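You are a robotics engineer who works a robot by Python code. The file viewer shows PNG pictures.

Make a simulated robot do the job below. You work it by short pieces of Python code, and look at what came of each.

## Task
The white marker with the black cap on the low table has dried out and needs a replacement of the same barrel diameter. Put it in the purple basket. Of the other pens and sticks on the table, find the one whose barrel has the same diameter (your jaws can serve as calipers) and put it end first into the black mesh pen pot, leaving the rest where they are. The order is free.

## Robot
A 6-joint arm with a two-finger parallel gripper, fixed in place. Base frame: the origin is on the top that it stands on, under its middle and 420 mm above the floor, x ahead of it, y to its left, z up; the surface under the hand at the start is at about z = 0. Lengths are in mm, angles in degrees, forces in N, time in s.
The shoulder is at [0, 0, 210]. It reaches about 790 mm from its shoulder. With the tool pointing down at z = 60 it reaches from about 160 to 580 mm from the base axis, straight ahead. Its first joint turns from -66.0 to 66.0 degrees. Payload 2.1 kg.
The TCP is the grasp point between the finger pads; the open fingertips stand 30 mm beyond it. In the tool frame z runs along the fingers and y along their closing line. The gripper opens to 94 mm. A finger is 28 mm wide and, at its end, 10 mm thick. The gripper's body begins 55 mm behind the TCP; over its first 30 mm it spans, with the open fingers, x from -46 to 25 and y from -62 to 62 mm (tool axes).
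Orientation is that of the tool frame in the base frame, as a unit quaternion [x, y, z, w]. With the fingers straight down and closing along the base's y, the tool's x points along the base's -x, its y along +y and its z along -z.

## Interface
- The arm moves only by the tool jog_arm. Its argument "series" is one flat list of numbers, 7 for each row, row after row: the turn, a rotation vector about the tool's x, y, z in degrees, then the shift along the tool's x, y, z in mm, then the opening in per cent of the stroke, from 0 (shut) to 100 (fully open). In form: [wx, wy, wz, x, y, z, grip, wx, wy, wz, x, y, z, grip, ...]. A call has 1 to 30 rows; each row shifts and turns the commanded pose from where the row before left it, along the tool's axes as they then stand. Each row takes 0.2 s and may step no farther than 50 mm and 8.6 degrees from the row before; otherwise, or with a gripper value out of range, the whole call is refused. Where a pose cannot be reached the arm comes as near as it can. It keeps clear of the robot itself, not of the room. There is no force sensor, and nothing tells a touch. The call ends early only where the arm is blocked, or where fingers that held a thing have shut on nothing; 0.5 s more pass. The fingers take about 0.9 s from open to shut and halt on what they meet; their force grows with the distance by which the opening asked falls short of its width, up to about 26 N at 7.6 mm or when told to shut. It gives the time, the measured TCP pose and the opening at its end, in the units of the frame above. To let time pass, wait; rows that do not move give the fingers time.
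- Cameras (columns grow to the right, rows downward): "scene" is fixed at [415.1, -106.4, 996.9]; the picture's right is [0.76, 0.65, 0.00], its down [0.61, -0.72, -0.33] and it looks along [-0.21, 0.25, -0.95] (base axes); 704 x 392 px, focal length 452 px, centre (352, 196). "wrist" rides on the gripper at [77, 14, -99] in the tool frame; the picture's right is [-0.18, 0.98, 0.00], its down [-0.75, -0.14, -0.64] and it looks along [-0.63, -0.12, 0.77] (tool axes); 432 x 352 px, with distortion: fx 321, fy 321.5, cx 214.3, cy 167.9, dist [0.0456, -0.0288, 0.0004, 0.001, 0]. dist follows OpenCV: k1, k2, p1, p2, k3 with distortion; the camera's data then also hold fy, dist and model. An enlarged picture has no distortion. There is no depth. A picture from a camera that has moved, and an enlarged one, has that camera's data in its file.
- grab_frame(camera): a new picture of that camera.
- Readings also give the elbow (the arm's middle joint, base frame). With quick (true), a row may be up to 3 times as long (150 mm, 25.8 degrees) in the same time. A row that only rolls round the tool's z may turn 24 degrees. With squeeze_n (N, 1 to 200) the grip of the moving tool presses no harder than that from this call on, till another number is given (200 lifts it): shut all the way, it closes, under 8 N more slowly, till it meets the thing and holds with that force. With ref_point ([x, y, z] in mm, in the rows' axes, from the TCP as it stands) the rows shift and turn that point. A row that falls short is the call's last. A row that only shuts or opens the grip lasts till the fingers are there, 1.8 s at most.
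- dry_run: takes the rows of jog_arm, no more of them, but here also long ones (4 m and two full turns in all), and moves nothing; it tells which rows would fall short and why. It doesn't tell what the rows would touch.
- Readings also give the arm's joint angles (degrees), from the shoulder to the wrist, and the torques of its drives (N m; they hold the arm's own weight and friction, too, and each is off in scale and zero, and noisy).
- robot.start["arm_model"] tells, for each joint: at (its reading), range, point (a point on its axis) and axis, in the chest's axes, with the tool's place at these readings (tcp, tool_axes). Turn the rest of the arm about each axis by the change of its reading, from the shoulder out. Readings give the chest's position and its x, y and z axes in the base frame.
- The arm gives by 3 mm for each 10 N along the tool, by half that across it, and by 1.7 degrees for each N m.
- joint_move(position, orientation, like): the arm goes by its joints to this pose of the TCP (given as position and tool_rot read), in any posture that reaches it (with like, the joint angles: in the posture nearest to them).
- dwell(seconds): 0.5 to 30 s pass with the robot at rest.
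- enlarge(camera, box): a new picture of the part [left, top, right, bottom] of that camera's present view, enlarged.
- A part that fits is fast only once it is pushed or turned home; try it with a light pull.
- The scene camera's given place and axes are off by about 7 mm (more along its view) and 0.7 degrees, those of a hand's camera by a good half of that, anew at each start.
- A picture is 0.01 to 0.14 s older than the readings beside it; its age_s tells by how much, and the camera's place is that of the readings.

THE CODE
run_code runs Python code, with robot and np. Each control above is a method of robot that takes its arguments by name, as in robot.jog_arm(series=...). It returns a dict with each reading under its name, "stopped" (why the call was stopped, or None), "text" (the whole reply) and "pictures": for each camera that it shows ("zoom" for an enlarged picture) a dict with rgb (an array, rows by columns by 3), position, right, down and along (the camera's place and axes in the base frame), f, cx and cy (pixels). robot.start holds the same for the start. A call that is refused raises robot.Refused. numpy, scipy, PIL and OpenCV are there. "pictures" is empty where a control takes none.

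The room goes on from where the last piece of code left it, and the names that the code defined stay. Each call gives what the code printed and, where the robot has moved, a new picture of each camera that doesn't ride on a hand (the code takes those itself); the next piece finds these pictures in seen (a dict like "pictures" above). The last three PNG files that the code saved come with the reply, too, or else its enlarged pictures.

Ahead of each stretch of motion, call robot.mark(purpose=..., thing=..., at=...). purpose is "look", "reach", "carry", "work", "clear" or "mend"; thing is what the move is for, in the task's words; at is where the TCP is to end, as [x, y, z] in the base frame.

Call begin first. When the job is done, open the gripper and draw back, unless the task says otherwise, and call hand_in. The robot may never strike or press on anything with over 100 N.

Request:
begin()

```text
The code runs in /workdir/runs/start0.
t: 0.0
position: [197.1, 246.9, 307.1]
tool_rot: [-0.001, 1.0, 0.0, 0.0]
grip_width: 93.9
joint angles: [-51.6, -6.9, 0.0, 79.5, 0.0, 90.0, 51.6]
joint torques: [-0.25, -5.66, 0.48, -6.88, -0.05, 0.01, 0.02]
elbow: [-18.7, -25.5, 459.9]
chest position: [-0.2, 0.1, 210.3]
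chest axes: [[1.0, 0.0, 0.0], [0.0, 1.0, 0.0], [0.0, 0.0, 1.0]]
at 0 s; pictures: scene
```

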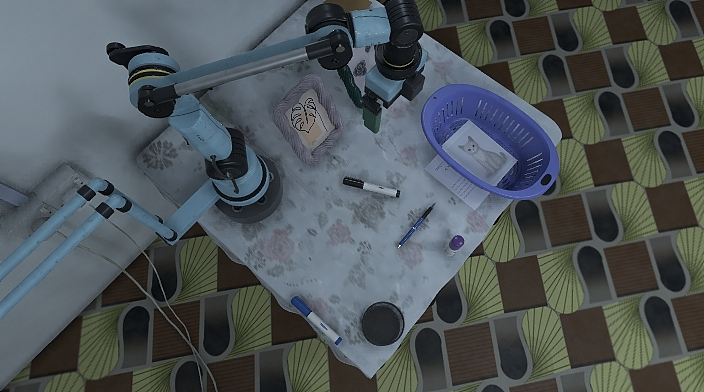

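```python
import json
print({k:v for k,v in robot.start.items() if k!='pictures'})
from PIL import Image
def sv(p,name,scale=1):
    im=Image.fromarray(p['rgb'])
    if scale!=1: im=im.resize((int(im.width*scale),int(im.height*scale)),Image.LANCZOS)
    im.save(name)
s0=robot.start['pictures']['scene']
print({k:v for k,v in s0.items() if k!='rgb'})
z=robot.enlarge(camera='scene',box=[230,0,590,392])
p=z['pictures']['zoom'];print({k:v for k,v in p.items() if k!='rgb'},p['rgb'].shape)
sv(p,'z1.png',2)
w=robot.grab_frame(camera='wrist')['pictures']['wrist'];print({k:v for k,v in w.items() if k!='rgb'})
sv(w,'w0.png',2)
```

```text
{'stopped': None, 'text': 't: 0.0\nposition: [197.1, 246.9, 307.1]\ntool_rot: [-0.001, 1.0, 0.0, 0.0]\ngrip_width: 93.9\njoint angles: [-51.6, -6.9, 0.0, 79.5, 0.0, 90.0, 51.6]\njoint torques: [-0.25, -5.66, 0.48, -6.88, -0.05, 0.01, 0.02]\nelbow: [-18.7, -25.5, 459.9]\nchest position: [-0.2, 0.1, 210.3]\nchest axes: [[1.0, 0.0, 0.0], [0.0, 1.0, 0.0], [0.0, 0.0, 1.0]]', 't': 0.0, 'position': [197.1, 246.9, 307.1], 'tool_rot': [-0.001, 1.0, 0.0, 0.0], 'grip_width': 93.9, 'joint angles': [-51.6, -6.9, 0.0, 79.5, 0.0, 90.0, 51.6], 'joint torques': [-0.25, -5.66, 0.48, -6.88, -0.05, 0.01, 0.02], 'elbow': [-18.7, -25.5, 459.9], 'chest position': [-0.2, 0.1, 210.3], 'chest axes': [[1.0, 0.0, 0.0], [0.0, 1.0, 0.0], [0.0, 0.0, 1.0]], 'arm_model': {'at': [-51.56, -6.94, 0.0, 79.55, 0.0, 90.0, 51.56], 'range': [[-64.0, 64.0], [-52.0, 84.0], [0.0, 0.0], [28.0, 167.0], [-164.0, 164.0], [-115.0, 115.0], [-172.0, 172.0]], 'point': [[0.0, 0.0, -110.0], [0.0, 0.0, 0.0], [-5.6, -7.1, 74.5], [-18.8, -23.7, 248.2], [134.1, 168.9, 293.5], [196.2, 247.2, 293.5], [196.2, 247.2, 232.5]], 'axis': [[0.0, 0.0, -1.0], [0.0, 0.0, 0.0], [0.0, 0.0, 0.0], [0.0, 0.0, 0.0], [0.6216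, 0.7833, 0.0], [-0.7833, 0.6216, 0.0], [0.0001, 0.0, -1.0]], 'slides': [False, False, False, False, False, False, False], 'tcp': [196.2, 247.2, 97.5], 'tool_axes': [[-1.0, -0.0001, -0.0001], [-0.0001, 1.0, 0.0], [0.0001, 0.0, -1.0]]}}
{'position': array([ 415.1, -106.4,  996.9]), 'right': array([0.7614, 0.6483, 0.    ]), 'down': array([ 0.6129, -0.7198, -0.3258]), 'along': array([-0.2112,  0.248 , -0.9454]), 'f': 452.4, 'cx': 352.0, 'cy': 196.0, 'age_s': 0.09}
{'position': array([ 415.1, -106.4,  996.9]), 'right': array([0.7614, 0.6483, 0.    ]), 'down': array([ 0.6129, -0.7198, -0.3258]), 'along': array([-0.2112,  0.248 , -0.9454]), 'f': 452.4, 'cx': 352.0, 'cy': 196.0, 'age_s': 0.09} (392, 704, 3)
{'position': array([118.2, 260.7, 406.6]), 'right': array([0.1837, 0.983 , 0.0013]), 'down': array([ 0.7539, -0.1418,  0.6416]), 'along': array([ 0.6308, -0.1169, -0.7671]), 'f': 321.0, 'cx': 214.3, 'cy': 167.9, 'fy': 321.5, 'dist': array([ 0.0456, -0.0288,  0.0004,  0.001 ,  0.    ]), 'model': 'radial', 'age_s': 0.072}
at 0 s; pictures: z1.png, w0.png
```

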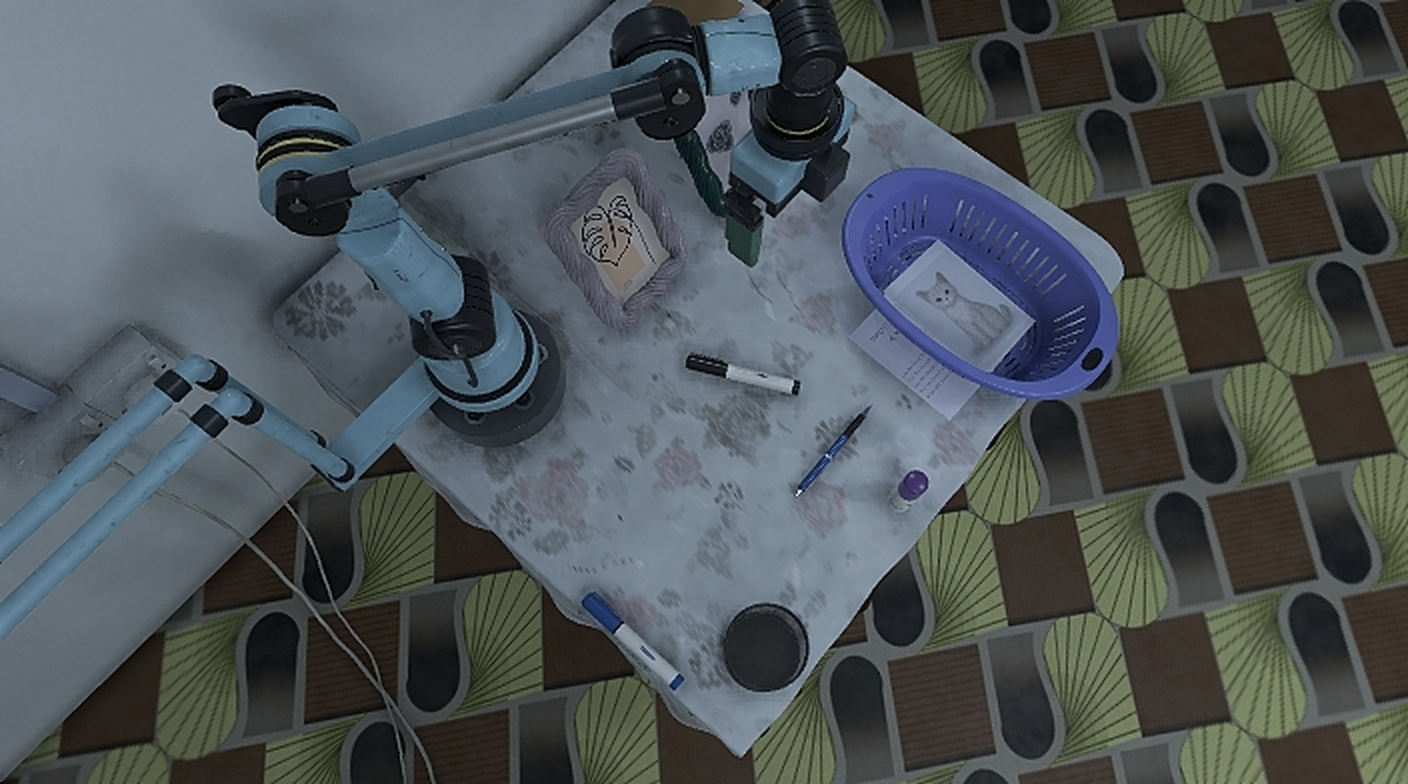

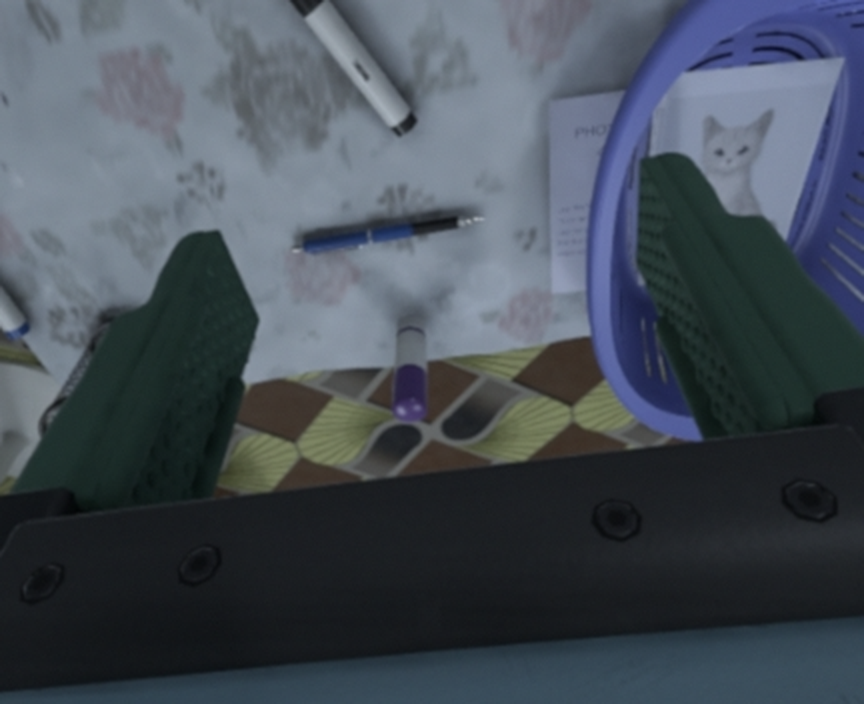

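```python
def zoom(cam,cx,cy,w,name):
    asp=392/704 if cam=='scene' else 352/432
    h=w*asp
    p=robot.enlarge(camera=cam,box=[cx-w/2,cy-h/2,cx+w/2,cy+h/2])['pictures']['zoom']
    sv(p,name,1.5)
    print(name,{k:v for k,v in p.items() if k in('f','cx','cy')},p['rgb'].shape)
    return p
zA=zoom('scene',372,187,116,'zA.png')
zB=zoom('scene',435,230,116,'zB.png')
zC=zoom('scene',318,320,116,'zC.png')
```

```text
zA.png {'f': 2745.2, 'cx': 230.6, 'cy': 250.6} (392, 704, 3)
zB.png {'f': 2745.2, 'cx': -151.7, 'cy': -10.3} (392, 704, 3)
zC.png {'f': 2745.2, 'cx': 558.3, 'cy': -556.4} (392, 704, 3)
at 0 s; pictures: zA.png, zB.png, zC.png
```

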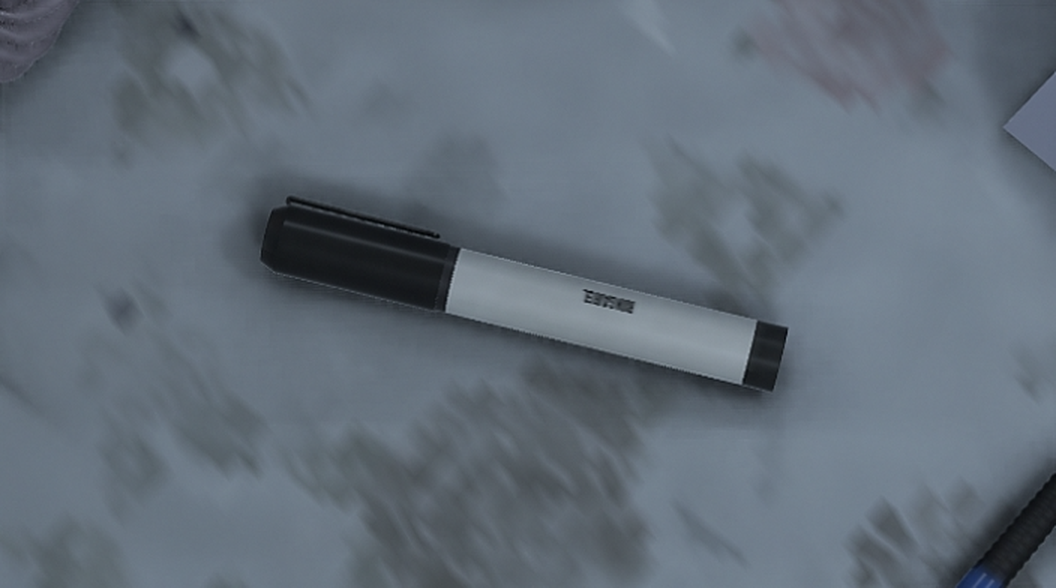

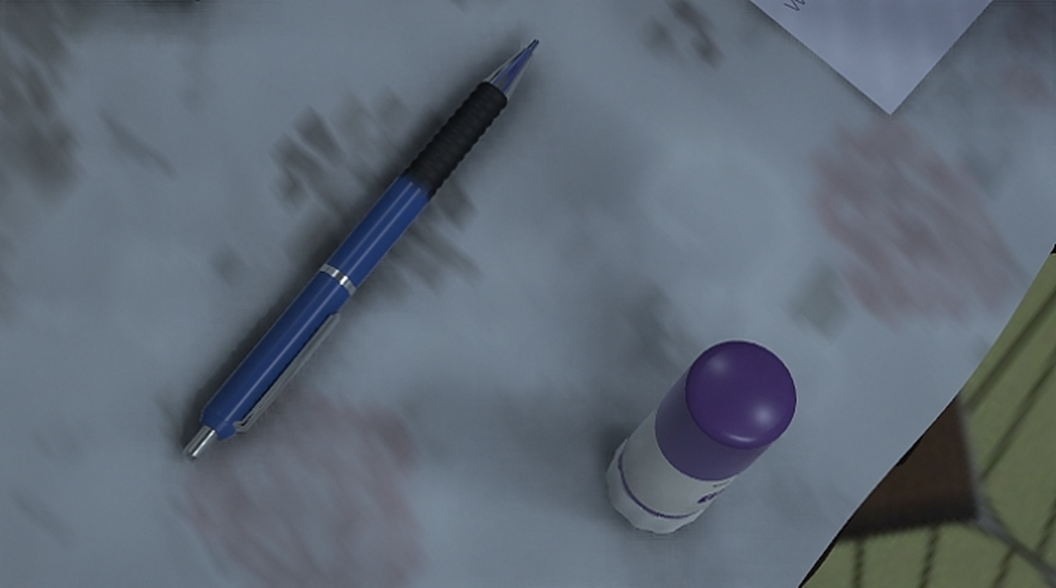

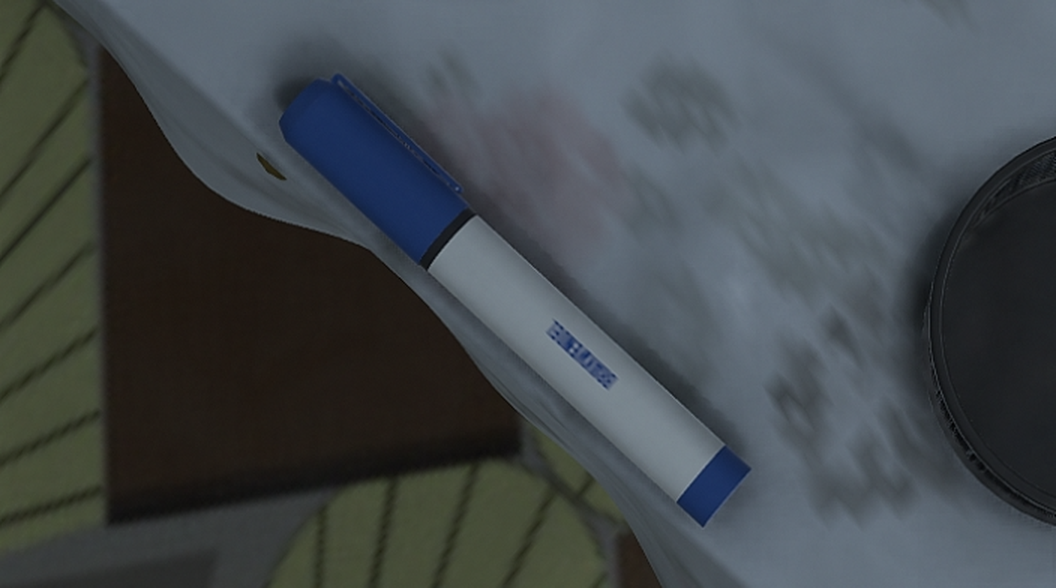

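```python
zD=zoom('scene',370,70,240,'zD.png')
zE=zoom('scene',383,324,116,'zE.png')
zF=zoom('scene',490,145,240,'zF.png')
```

```text
zD.png {'f': 1327.0, 'cx': 299.2, 'cy': 565.6} (392, 704, 3)
zE.png {'f': 2745.2, 'cx': 163.9, 'cy': -580.7} (392, 704, 3)
zF.png {'f': 1327.0, 'cx': -52.8, 'cy': 345.6} (392, 704, 3)
at 0 s; pictures: zD.png, zE.png, zF.png
```

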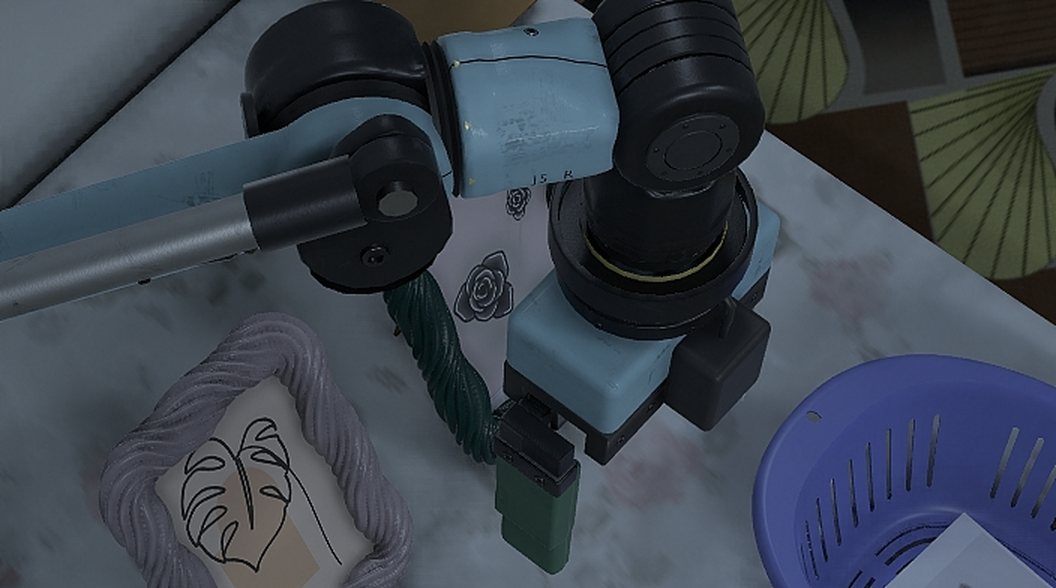

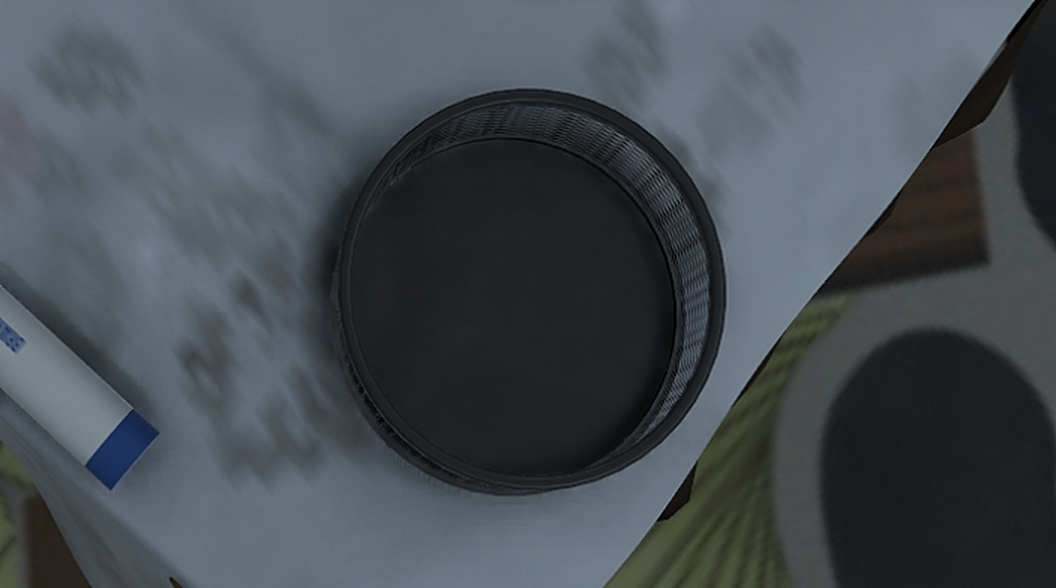

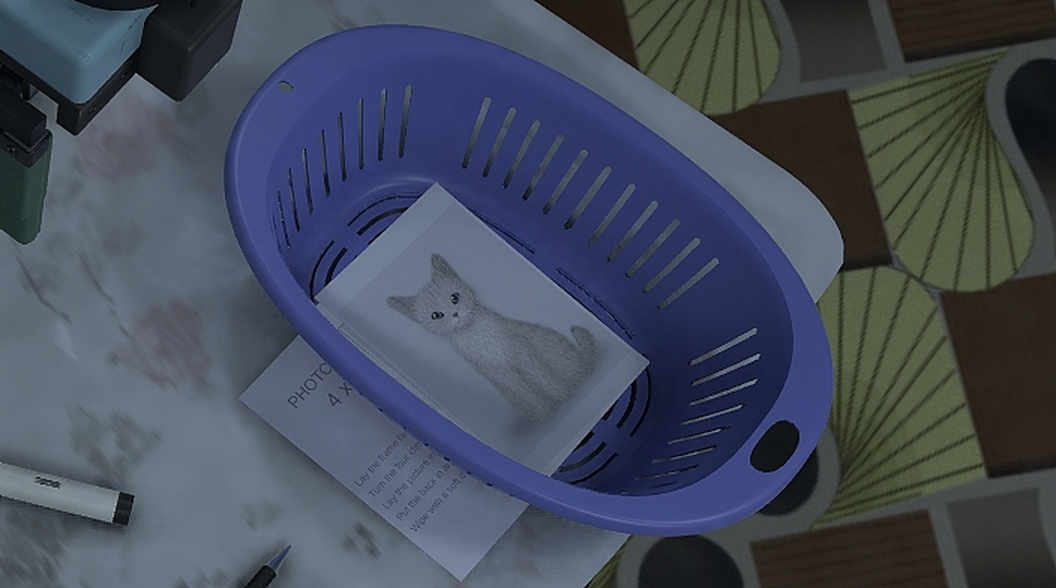

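```python
import cv2
from scipy.spatial.transform import Rotation as Rot
def ray(p,u,v):
    if p.get('dist') is not None and np.any(p['dist']):
        K=np.array([[p['f'],0,p['cx']],[0,p.get('fy',p['f']),p['cy']],[0,0,1]])
        x,y=cv2.undistortPoints(np.array([[[u,v]]],float),K,np.array(p['dist']))[0,0]
    else: x,y=(u-p['cx'])/p['f'],(v-p['cy'])/p.get('fy',p['f'])
    d=np.array(p['along'])+x*np.array(p['right'])+y*np.array(p['down'])
    return np.array(p['position'],float),d
def onz(p,u,v,z,s=1):
    o,d=ray(p,u/s,v/s); return o+d*(z-o[2])/d[2]
def proj(p,X):
    d=np.array(X)-p['position']; c=np.array([d@p['right'],d@p['down'],d@p['along']])
    if p.get('dist') is not None and np.any(p['dist']):
        K=np.array([[p['f'],0,p['cx']],[0,p.get('fy',p['f']),p['cy']],[0,0,1]])
        return cv2.projectPoints(c[None],np.zeros(3),np.zeros(3),K,np.array(p['dist']))[0][0,0]
    return np.array([p['cx']+p['f']*c[0]/c[2],p['cy']+p.get('fy',p['f'])*c[1]/c[2]])
def tri(rs):
    A=np.zeros((3,3));b=np.zeros(3)
    for o,d in rs:
        d=d/np.linalg.norm(d);M=np.eye(3)-np.outer(d,d);A+=M;b+=M@o
    X=np.linalg.solve(A,b)
    return X,[round(float(np.linalg.norm(np.cross(X-o,d/np.linalg.norm(d)))),1) for o,d in rs]
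np.set_printoptions(precision=1,suppress=True)
for n,p,pts in [('white',zA,[(264,236),(454,280),(750,353),(781,360)]),('blue',zC,[(297,97),(454,242),(701,474),(728,498)])]:
    P=[onz(p,*q,8.5,1.5) for q in pts]; print(n,P,np.linalg.norm(P[-1]-P[0]), np.degrees(np.arctan2(*(P[2]-P[1])[1::-1])))
def wid(p,a,b,z):
    o,d1=ray(p,a[0]/1.5,a[1]/1.5);o,d2=ray(p,b[0]/1.5,b[1]/1.5)
    ang=np.arccos(d1@d2/np.linalg.norm(d1)/np.linalg.norm(d2))
    return ang*np.linalg.norm(onz(p,(a[0]+b[0])/2,(a[1]+b[1])/2,z,1.5)-o)
print(wid(zA,(461,248),(445,312),8),wid(zA,(757,320),(742,384),8))
print(wid(zC,(479,215),(428,269),8),wid(zC,(724,446),(677,502),8))
print('pen',wid(zB,(401,176),(431,198),5),'glue',wid(zB,(686,394),(796,394),80))
print('pot bottom',onz(zE,505,313,2,1.5),'rim',[onz(zE,533,289,z,1.5) for z in (80,90,100,110)])
print('rim dia',[np.linalg.norm(onz(zE,340,289,z,1.5)-onz(zE,726,289,z,1.5)) for z in (80,100)])
print('glue',onz(zB,660,482,0,1.5))
print('pen',onz(zB,190,455,5,1.5),onz(zB,537,42,5,1.5))
for q in [(285,87),(775,445),(600,90),(420,440),(480,340)]: print(q,[onz(zF,*q,z,1.5) for z in (0,50,100)])
# triangulate with wrist
print('white end',tri([ray(zA,781/1.5,360/1.5),ray(w,407/2,128/2)]))
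print('pen tip',tri([ray(zB,537/1.5,42/1.5),ray(w,485/2,218/2)]))
print('pen back',tri([ray(zB,190/1.5,455/1.5),ray(w,292/2,250/2)]))
print('blue end',tri([ray(zC,728/1.5,498/1.5),ray(w,20/2,335/2)]))
print('paper',tri([ray(zF,240/1.5,400/1.5),ray(w,550/2,100/2)]))
print('photo corner',tri([ray(zF,437/1.5,183/1.5),ray(w,845/2,58/2)]))
```

```text
white [array([153.6, 168.2,   8.5]), array([198.5, 190.6,   8.5]), array([268.6, 224.2,   8.5]), array([275.7, 227.8,   8.5])] 135.9126545616985 25.64914637915533
blue [array([ 247.8, -106.3,    8.5]), array([ 298.2, -106.9,    8.5]), array([ 375.8, -108.5,    8.5]), array([ 384. , -108.4,    8.5])] 136.16485398873425 -1.152243783630582
16.885151563839898 16.72379865416802
16.780546444314034 16.196079154952294
pen 9.21097970399058 glue 24.38972607656656
pot bottom [427.5 -28.1   2. ] rim [array([428. , -26.5,  80. ]), array([427.8, -27.3,  90. ]), array([427.7, -28.2, 100. ]), array([427.5, -29.1, 110. ])]
rim dia [np.float64(82.86928168394498), np.float64(81.06168474460715)]
glue [442.4 198.1   0. ]
pen [350.5 127.3   5. ] [351.1 267.8   5. ]
(285, 87) [array([181.8, 489.2,   0. ]), array([193.5, 459.3,  50. ]), array([205.2, 429.4, 100. ])]
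(775, 445) [array([514.4, 484. ,  -0. ]), array([509.4, 454.4,  50. ]), array([504.4, 424.7, 100. ])]
(600, 90) [array([320.2, 604.5,   0. ]), array([325. , 568.8,  50. ]), array([329.7, 533.1, 100. ])]
(420, 440) [array([367.7, 362.8,   0. ]), array([370. , 339.3,  50. ]), array([372.4, 315.8, 100. ])]
(480, 340) [array([358.3, 431.8,   0. ]), array([361.1, 404.8,  50. ]), array([364. , 377.8, 100. ])]
white end (array([274.3, 221.9,  16.1]), [4.1, 4.1])
pen tip (array([349.4, 262. ,   9.7]), [4.2, 4.2])
pen back (array([348.2, 122.1,  13.1]), [4.3, 4.3])
blue end (array([ 381.6, -110.3,   16.5]), [3.2, 3.2])
paper (array([278.3, 312.7,   3.5]), [4.6, 4.6])
photo corner (array([284.7, 486.1,   5.6]), [5.0, 5.0])
at 0 s; pictures: none, as the robot has not moved
```

```python
st=robot.start
def pose(r): return np.array(r['position'],float),Rot.from_quat(r['tool_rot'])
def overlay(p,pts,name,s=2,lines=()):
    im=cv2.resize(np.ascontiguousarray(p['rgb']),None,fx=s,fy=s,interpolation=cv2.INTER_CUBIC)
    im=np.clip(255*(im/255.)**0.7,0,255).astype(np.uint8)
    f=lambda X: tuple(int(round(a)) for a in (proj(p,X)+0.5)*s-0.5)
    for X in pts: cv2.circle(im,f(X),3,(255,0,0),1)
    for L in lines:
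        for a,b in zip(L[:-1],L[1:]): cv2.line(im,f(a),f(b),(255,255,0),1)
    Image.fromarray(im).save(name)
def fing(r):
    P,R=pose(r);g=r['grip_width']/2
    return [[P+R.apply(q) for q in [(14,s*g,-20),(14,s*g,30),(-14,s*g,30),(-14,s*g,-20)]] for s in (1,-1)]
wz=robot.enlarge(camera='wrist',box=[0,0,432,352])['pictures']['zoom']
print(wz['rgb'].shape,wz['f'],wz['cx'],wz['cy'])
overlay(wz,[],'o0.png',2,fing(st))
a=robot.enlarge(camera='wrist',box=[40,90,184,207])['pictures']['zoom'];overlay(a,[],'o1.png',2,fing(st))
b=robot.enlarge(camera='wrist',box=[280,55,424,172])['pictures']['zoom'];overlay(b,[],'o2.png',2,fing(st))
```

```text
(349, 432, 3) 322.6 214.6 166.8
at 0 s; pictures: o0.png, o1.png, o2.png
```

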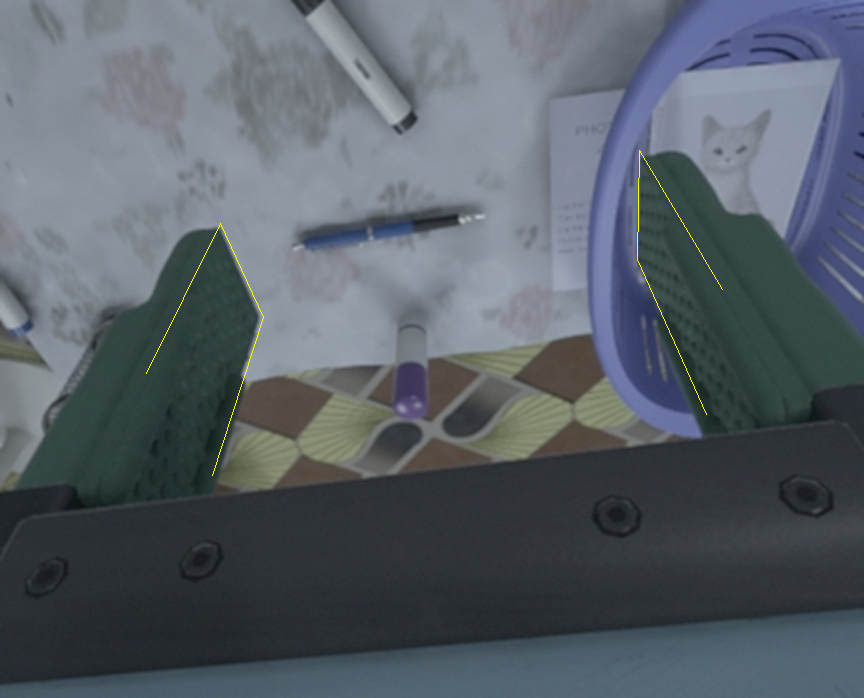

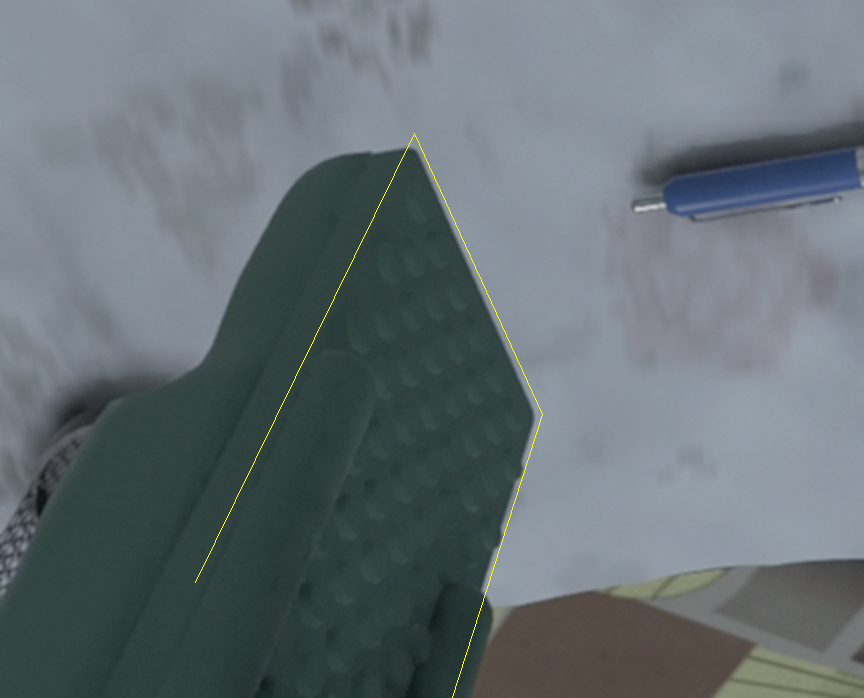

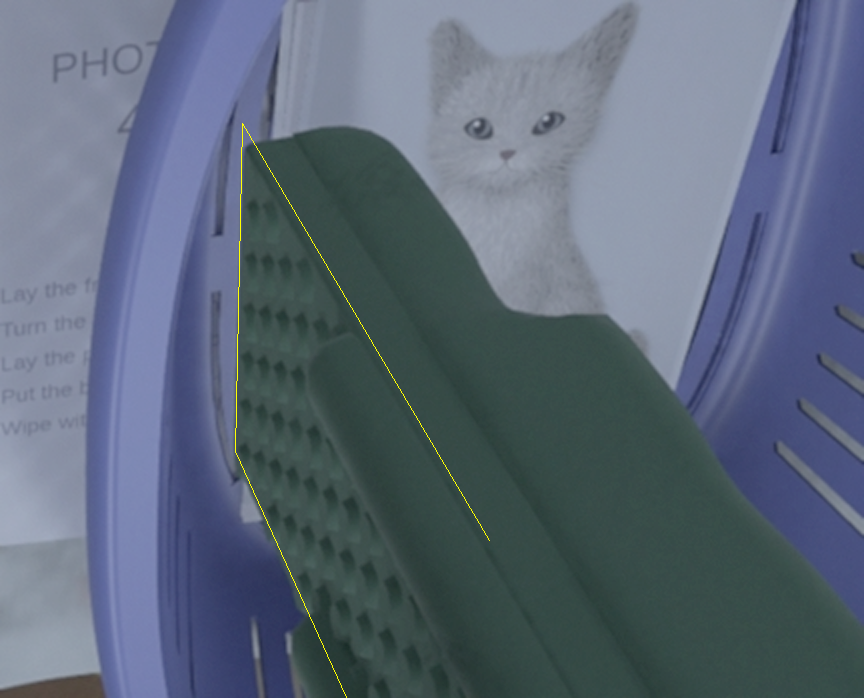

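```python
from scipy.spatial.transform import Slerp
R0=Rot.from_quat([0,1,0,0])
def ori(yaw,pitch=0):
    # pitch>0: fingers point ahead (along yaw direction)
    return Rot.from_euler('z',yaw,degrees=True)*Rot.from_euler('y',-pitch,degrees=True)*R0
cur=dict(r=st,g=100.)
def plan(wps,v=40.,wmax=7.5,blend=0.25,start=None):
    """wps: list of (P,R,grip%). Smooth path, rows in the tool frame."""
    P0,Ra=start if start is not None else pose(cur['r'])
    Ps=[P0]+[np.array(w_[0],float) for w_ in wps];Rs=[Ra]+[w_[1] for w_ in wps];Gs=[cur['g']]+[w_[2] for w_ in wps]
    T=[0]
    for i in range(len(wps)):
        T.append(T[-1]+max(np.linalg.norm(Ps[i+1]-Ps[i])/v,np.degrees((Rs[i].inv()*Rs[i+1]).magnitude())/wmax,0.05))
    T=np.array(T);L=T[-1];Ps=np.array(Ps);sl=Slerp(T,Rot.concatenate(Rs))
    n=max(2,int(np.ceil(L+1.3)))
    wt=np.ones(n);wt[0]=0.5;wt[-1]=0.35
    if n>3: wt[-2]=0.85
    ts=np.minimum(np.cumsum(wt)/wt.sum()*L,L)
    rows=[];Pp,Rp=P0,Ra;out=[]
    for t in ts:
        h=min(blend*4,t,L-t);tt=np.linspace(t-h,t+h,21)
        P=np.array([np.interp(tt,T,Ps[:,k]).mean() for k in range(3)]);R=sl(t);g=float(np.interp(t,T,Gs))
        rows+=list(np.degrees((Rp.inv()*R).as_rotvec()))+list(Rp.inv().apply(P-Pp))+[g]
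        Pp,Rp=P,R;out.append((P,R,g))
    return [float(x) for x in rows],out
def rep(r):
    P,R=pose(r);print('t',r['t'],'P',P,'z',np.round(R.apply([0,0,1]),3).tolist(),'y',np.round(R.apply([0,1,0]),3).tolist(),'grip',r['grip_width'],'stopped',r['stopped'],'\n q',r['joint angles'],'tq',r['joint torques'])
def go(wps,**k):
    rows,out=plan(wps,**k)
    r=robot.jog_arm(series=rows);cur['r']=r;cur['g']=rows[-1];rep(r);return r
def grip(g,**k):
    r=robot.jog_arm(series=[0,0,0,0,0,0,g],**k);cur['r']=r;cur['g']=g;rep(r);return r
def wfull(): return robot.enlarge(camera='wrist',box=[0,0,432,352])['pictures']['zoom']
print(onz(w,407/2,128/2,8.5),onz(w,318/2,12/2,8.5))
wp=[([226,196,105],ori(25.6),55)]
print(robot.dry_run(series=plan(wp)[0])['text'])
```

```text
[274.4 218.1   8.5] [200.  182.3   8.5]
every row is in reach
at 0 s; pictures: scene
```

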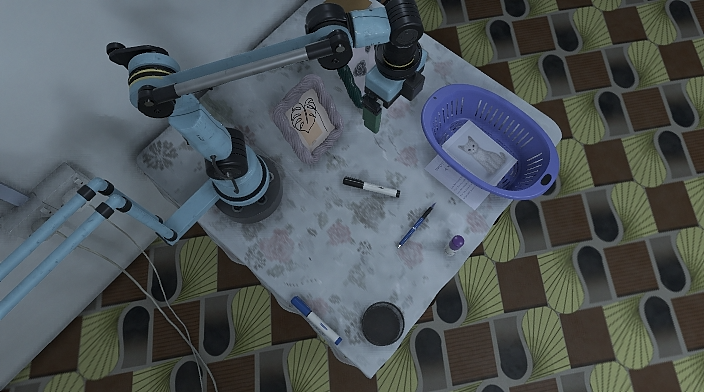

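```python
robot.mark(purpose='reach',thing='white marker with the black cap',at=[224,195,33])
r=go([([224,195,100],ori(25.6),55)])
w1=wfull();overlay(w1,[[274.4,218.1,8.5],[200,182.3,8.5],[224,195,8.5]],'o0.png',2,fing(r))
zG=zoom('scene',370,70,300,'zG.png')
```

```text
t 1.9 P [222.4 196.2 100.5] z [0.004, 0.001, -1.0] y [-0.429, 0.903, -0.001] grip 51.4 stopped None 
 q [-41.2, 1.6, 0.0, 131.1, -0.1, 89.8, 15.9] tq [-0.64, -5.43, 0.43, -5.83, -0.14, 0.05, 0.04]
Traceback (most recent call last):
  File "code7", line 4, in <module>
    zG=zoom('scene',370,70,300,'zG.png')
  File "code2", line 4, in zoom
    p=robot.enlarge(camera=cam,box=[cx-w/2,cy-h/2,cx+w/2,cy+h/2])['pictures']['zoom']
      ~~~~~~~~~~~~~^^^^^^^^^^^^^^^^^^^^^^^^^^^^^^^^^^^^^^^^^^^^^^
Refused: -13.522727272727266 is not a number from 0 to 392
at 2 s; pictures: scene, o0.png
```

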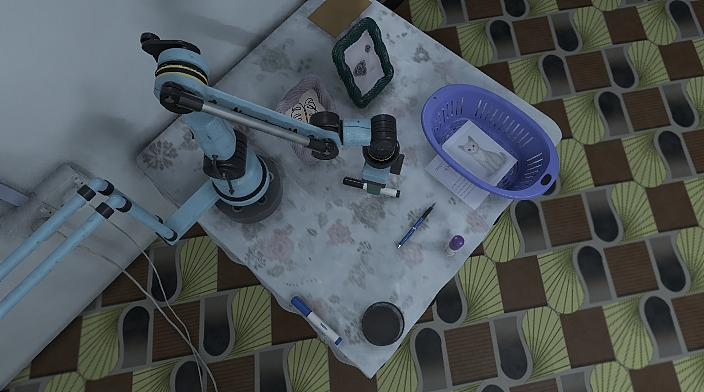

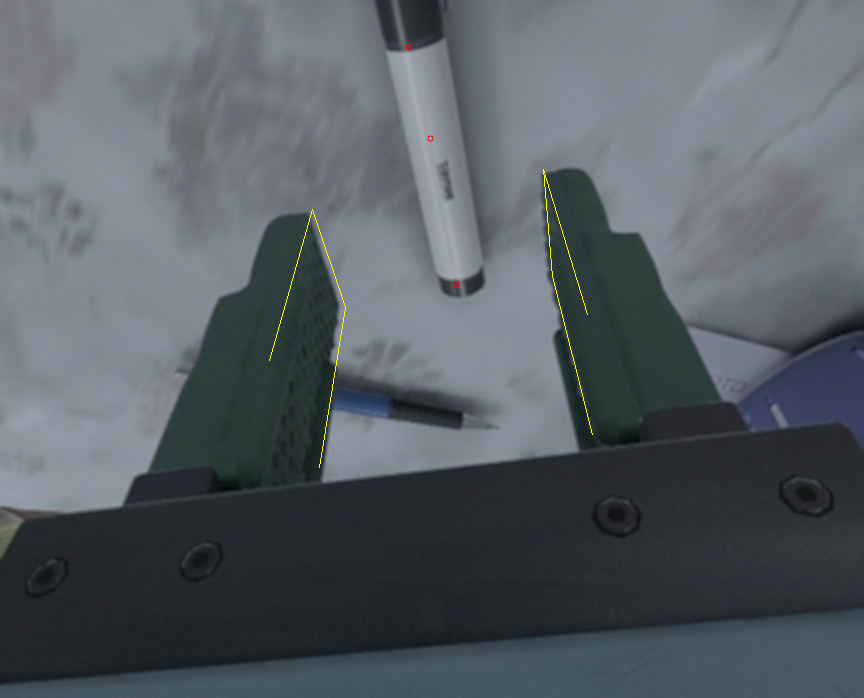

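```python
zG=zoom('scene',370,85,300,'zG.png')
A=onz(w1,416/2,45/2,8.5);B=onz(w1,461/2,277/2,8.5);print(A,B,np.degrees(np.arctan2(*(B-A)[1::-1])))
print('pen tip',tri([ray(w1,499/2,427/2),ray(wz,485/2,216/2)]))
print('paper',tri([ray(w1,690/2,327/2),ray(wz,550/2,98/2)]))
print('label',tri([ray(w1,446/2,181/2),ray(wz,362/2,69/2)]))
def wid2(p,a,b,z,s=2):
    o,d1=ray(p,a[0]/s,a[1]/s);o,d2=ray(p,b[0]/s,b[1]/s)
    ang=np.arccos(d1@d2/np.linalg.norm(d1)/np.linalg.norm(d2))
    return ang*np.linalg.norm(onz(p,(a[0]+b[0])/2,(a[1]+b[1])/2,z,s)-o)
print(wid2(w1,(387,52),(446,41),8.5))
```

```text
zG.png {'f': 1061.6, 'cx': 309.8, 'cy': 456.5} (392, 704, 3)
[198.9 184.6   8.5] [271.3 219.1   8.5] 25.508278783378525
pen tip (array([348.4, 258.8,   5.3]), [1.2, 1.2])
paper (array([271.1, 308.1,  10.9]), [1.2, 1.2])
label (array([230. , 201.2,  23.7]), [0.7, 0.7])
16.743765737974087
at 2 s; pictures: zG.png
```

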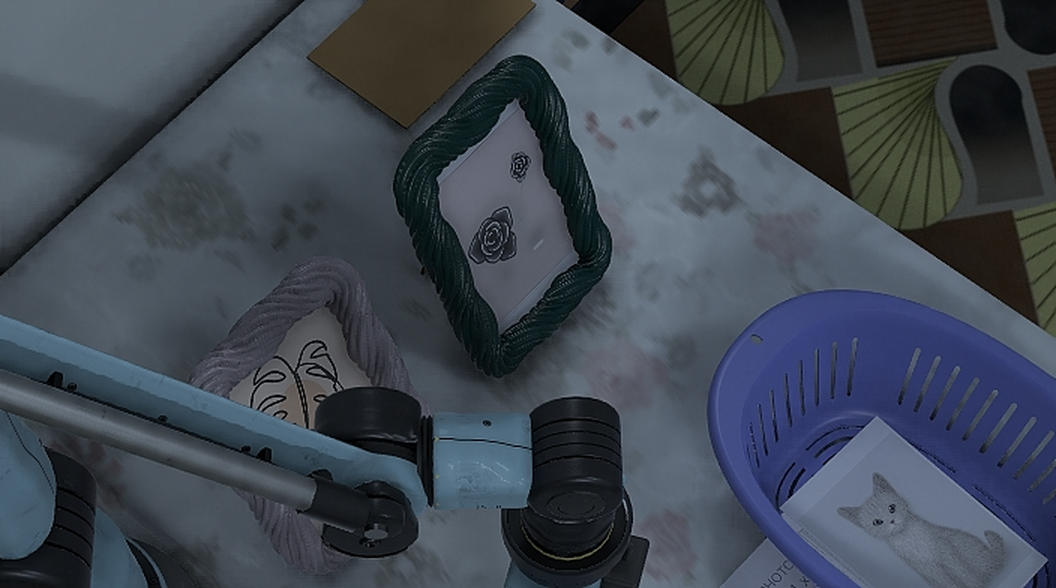

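```python
robot.mark(purpose='reach',thing='white marker with the black cap',at=[222,195.6,33])
r=go([([222,195.6,33],ori(25.5),42)],v=30)
w2=wfull();overlay(w2,[A,B],'o0.png',2,fing(r))
if r['stopped'] is None:
    r=grip(0,squeeze_n=15)
    w3=wfull();overlay(w3,[A,B],'o1.png',2,fing(r))
```

```text
t 3.3 P [222.3 195.3  45. ] z [0.003, -0.024, -1.0] y [-0.433, 0.901, -0.023] grip 41.3 stopped stopped in row 4: the arm was blocked; the commanded pose is now the measured one 
 q [-41.9, 14.9, 0.0, 147.3, -1.1, 90.9, 16.2] tq [0.08, -7.02, 0.44, -4.92, 0.01, -0.05, -0.03]
at 3 s; pictures: scene, o0.png
```

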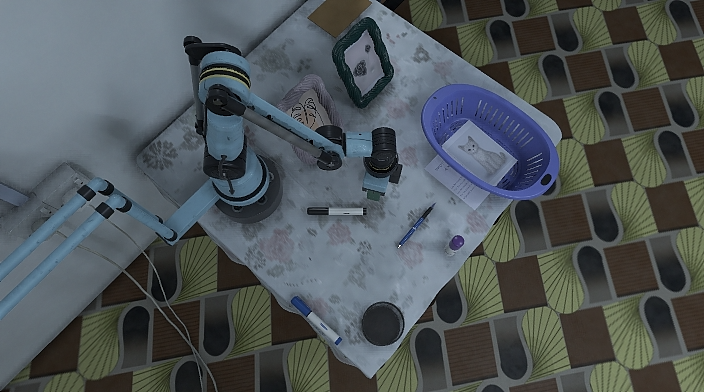

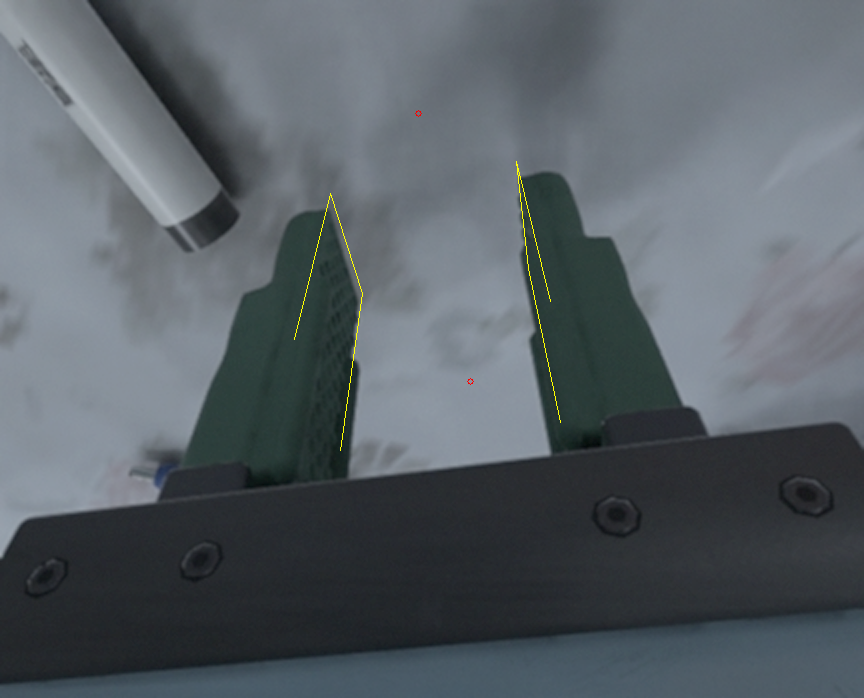

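```python
print(r['text'])
g=robot.grab_frame(camera='wrist');print(g['text']);print({k:v for k,v in g.items() if k not in('pictures','text')})
print({k:v for k,v in g['pictures']['wrist'].items() if k!='rgb'})
print({k:v for k,v in w2.items() if k!='rgb'})
print({k:v for k,v in w1.items() if k!='rgb'})
w2b=wfull();overlay(w2b,[A,B],'o0.png',2,fing(r))
zH=zoom('scene',345,195,130,'zH.png')
zI=zoom('scene',320,140,240,'zI.png')
```

```text
t: 3.3
position: [222.3, 195.3, 45.0]
tool_rot: [-0.222, 0.975, -0.012, -0.001]
grip_width: 41.3
joint angles: [-41.9, 14.9, 0.0, 147.3, -1.1, 90.9, 16.2]
joint torques: [0.08, -7.02, 0.44, -4.92, 0.01, -0.05, -0.03]
elbow: [49.2, 43.3, 454.0]
joints allow a turn about the tool's z of: [150.0, -180.0]
chest position: [-0.2, 0.1, 210.3]
chest axes: [[1.0, 0.0, 0.0], [0.0, 1.0, 0.0], [0.0, 0.0, 1.0]]
stopped in row 4: the arm was blocked; the commanded pose is now the measured one
taken
{'stopped': None, 'taken': ''}
{'position': array([147.5, 176.3, 145.5]), 'right': array([-0.3,  1. , -0. ]), 'down': array([0.7, 0.2, 0.6]), 'along': array([ 0.6,  0.2, -0.8]), 'f': 321.0, 'cx': 214.3, 'cy': 167.9, 'fy': 321.5, 'dist': array([ 0., -0.,  0.,  0.,  0.]), 'model': 'radial', 'age_s': 0.069}
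{'position': array([147.4, 176.5, 145. ]), 'right': array([-0.3,  1. , -0. ]), 'down': array([0.7, 0.2, 0.6]), 'along': array([ 0.6,  0.2, -0.8]), 'f': 322.6, 'cx': 214.6, 'cy': 166.8, 'age_s': 0.068}
{'position': array([145.3, 174.4, 198.2]), 'right': array([-0.3,  1. , -0. ]), 'down': array([0.7, 0.2, 0.6]), 'along': array([ 0.6,  0.2, -0.8]), 'f': 322.6, 'cx': 214.6, 'cy': 166.8, 'age_s': 0.092}
zH.png {'f': 2449.4, 'cx': 389.9, 'cy': 201.4} (392, 704, 3)
zI.png {'f': 1327.0, 'cx': 445.9, 'cy': 360.3} (392, 704, 3)
at 4 s; pictures: o0.png, zH.png, zI.png
```

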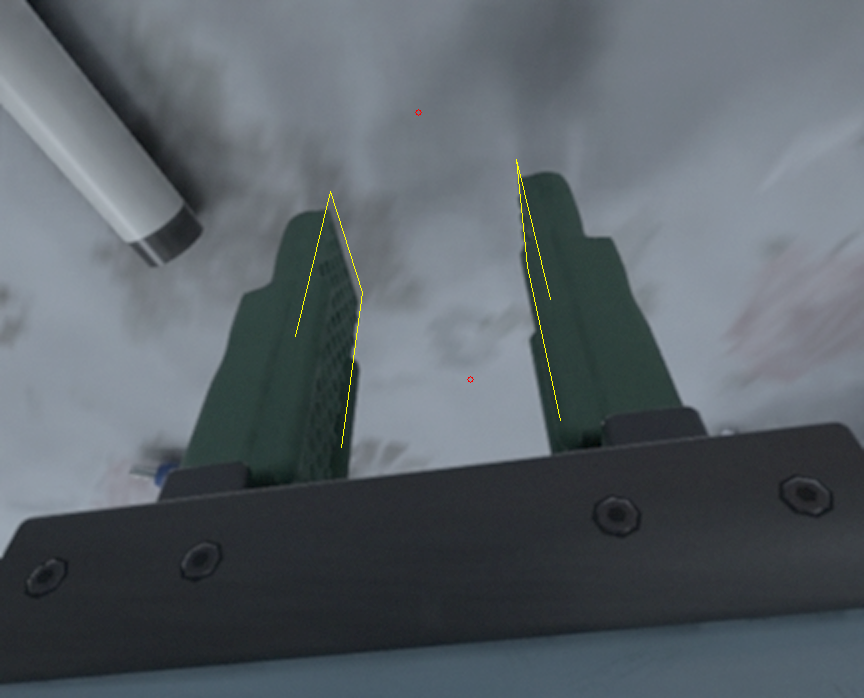

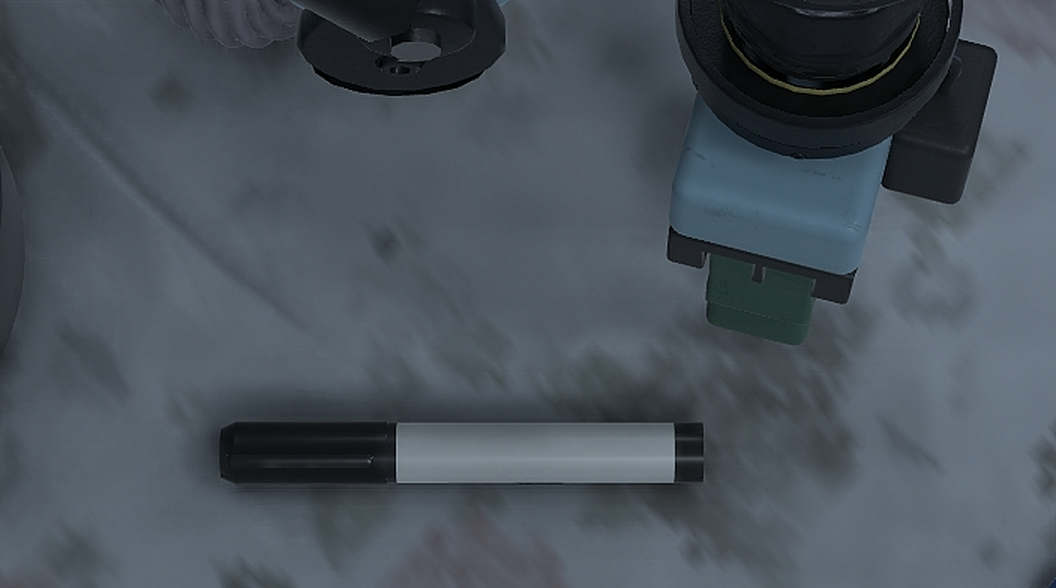

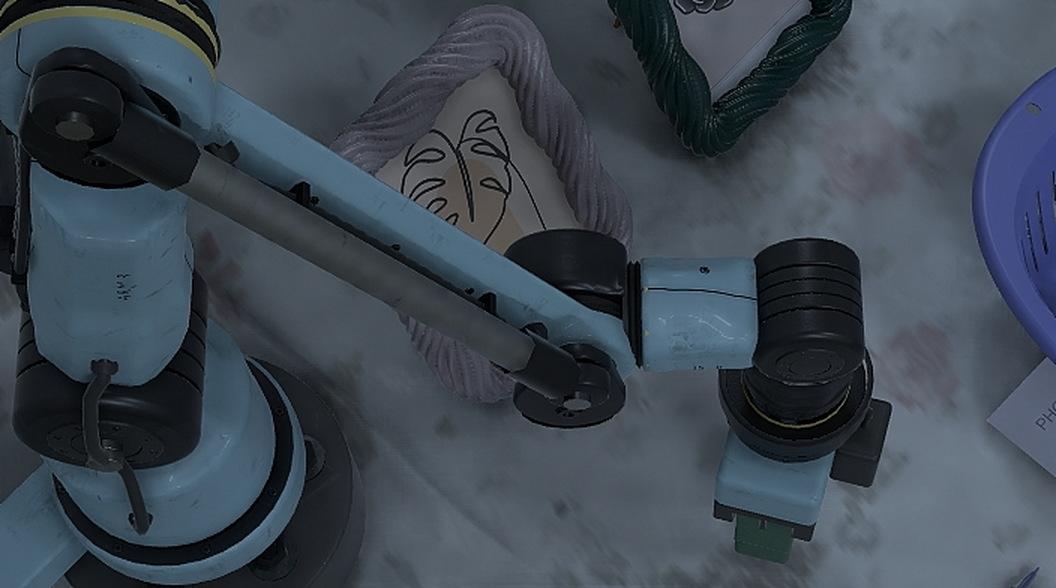

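```python
r=robot.dwell(seconds=1.5);cur['r']=r;rep(r)
zH=zoom('scene',337,212,116,'zH.png')
w2c=wfull();overlay(w2c,[A,B],'o0.png',2,fing(r))
```

```text
t 5.5 P [222.  194.5  45.6] z [-0.001, -0.021, -1.0] y [-0.433, 0.901, -0.018] grip 41.3 stopped None 
 q [-41.8, 14.6, 0.0, 147.1, -0.9, 90.8, 16.1] tq [-0.26, -6.62, 0.41, -4.58, -0.08, 0.05, 0.0]
zH.png {'f': 2745.2, 'cx': 443.0, 'cy': 98.9} (392, 704, 3)
at 5 s; pictures: scene, zH.png, o0.png
```

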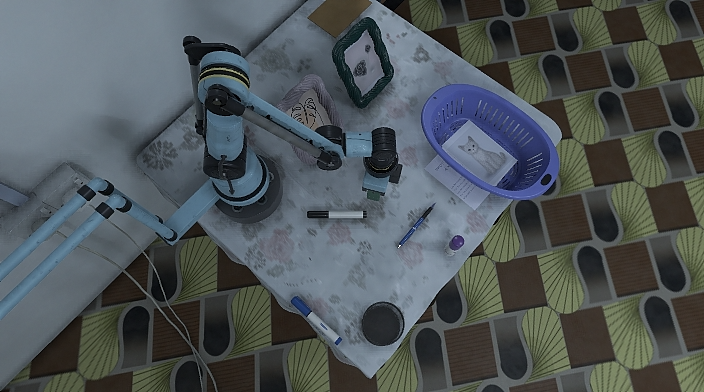

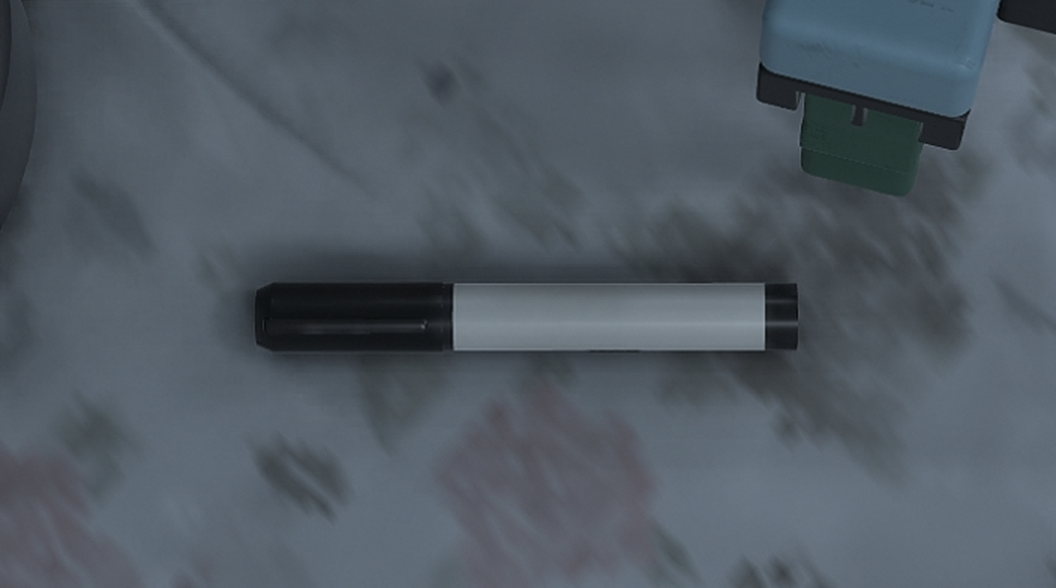

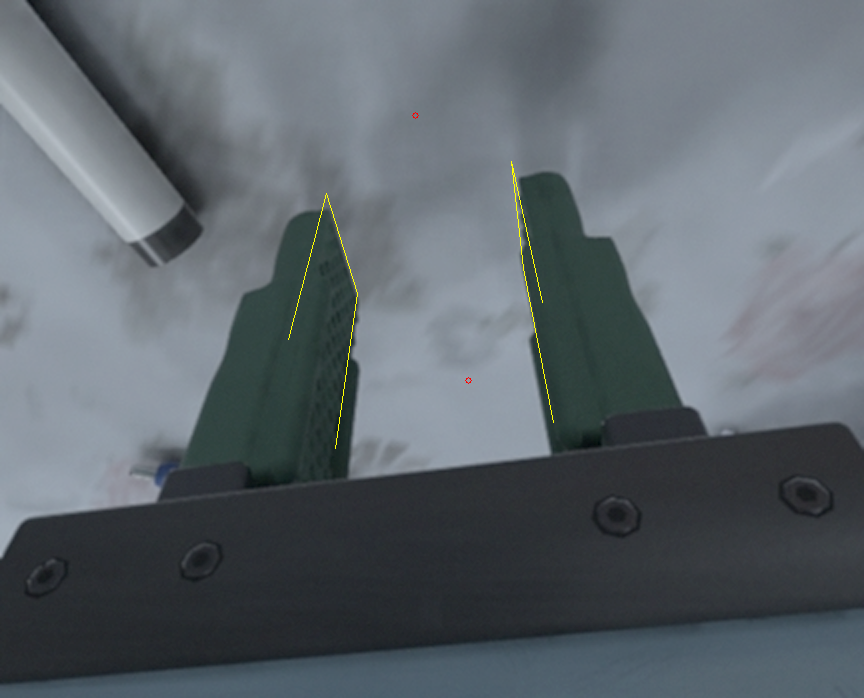

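```python
np.set_printoptions(precision=2,suppress=True)
for nm,p,rr in [('start',wz,st),('now',w2c,r)]:
    P,R=pose(rr);print(nm,R.inv().apply(p['position']-P),R.inv().apply(p['along'])*100,R.inv().apply(p['right'])*100)
def ortho(p,z,x0,x1,y0,y1,s=3):
    xs=np.arange(x0,x1,1/s);ys=np.arange(y0,y1,1/s)
    Y,X=np.meshgrid(ys,xs)
    D=np.stack([X,Y,np.full_like(X,z)],-1)-p['position']
    c=D@p['along'];u=p['cx']+p['f']*(D@p['right'])/c;v=p['cy']+p['f']*(D@p['down'])/c
    return cv2.remap(np.ascontiguousarray(p['rgb']),u.astype('f4'),v.astype('f4'),cv2.INTER_LINEAR)
box=(130,330,90,300)
ims=[ortho(p,0,*box,s=2.5) for p in (zA,w1,w2c,zH)]
ims=[np.clip(i*(130/np.median(i[i>0])),0,255).astype('u1') for i in ims]
Image.fromarray(np.vstack([np.hstack(ims[:2]),np.hstack(ims[2:])])).save('o1.png')
```

```text
start [ 78.87  13.96 -99.5 ] [-63.06 -11.82  76.71] [-18.57  98.26  -0.13]
now [  76.97   14.68 -100.1 ] [-63.29 -11.8   76.52] [-18.24  98.33   0.07]
at 5 s; pictures: o1.png
```

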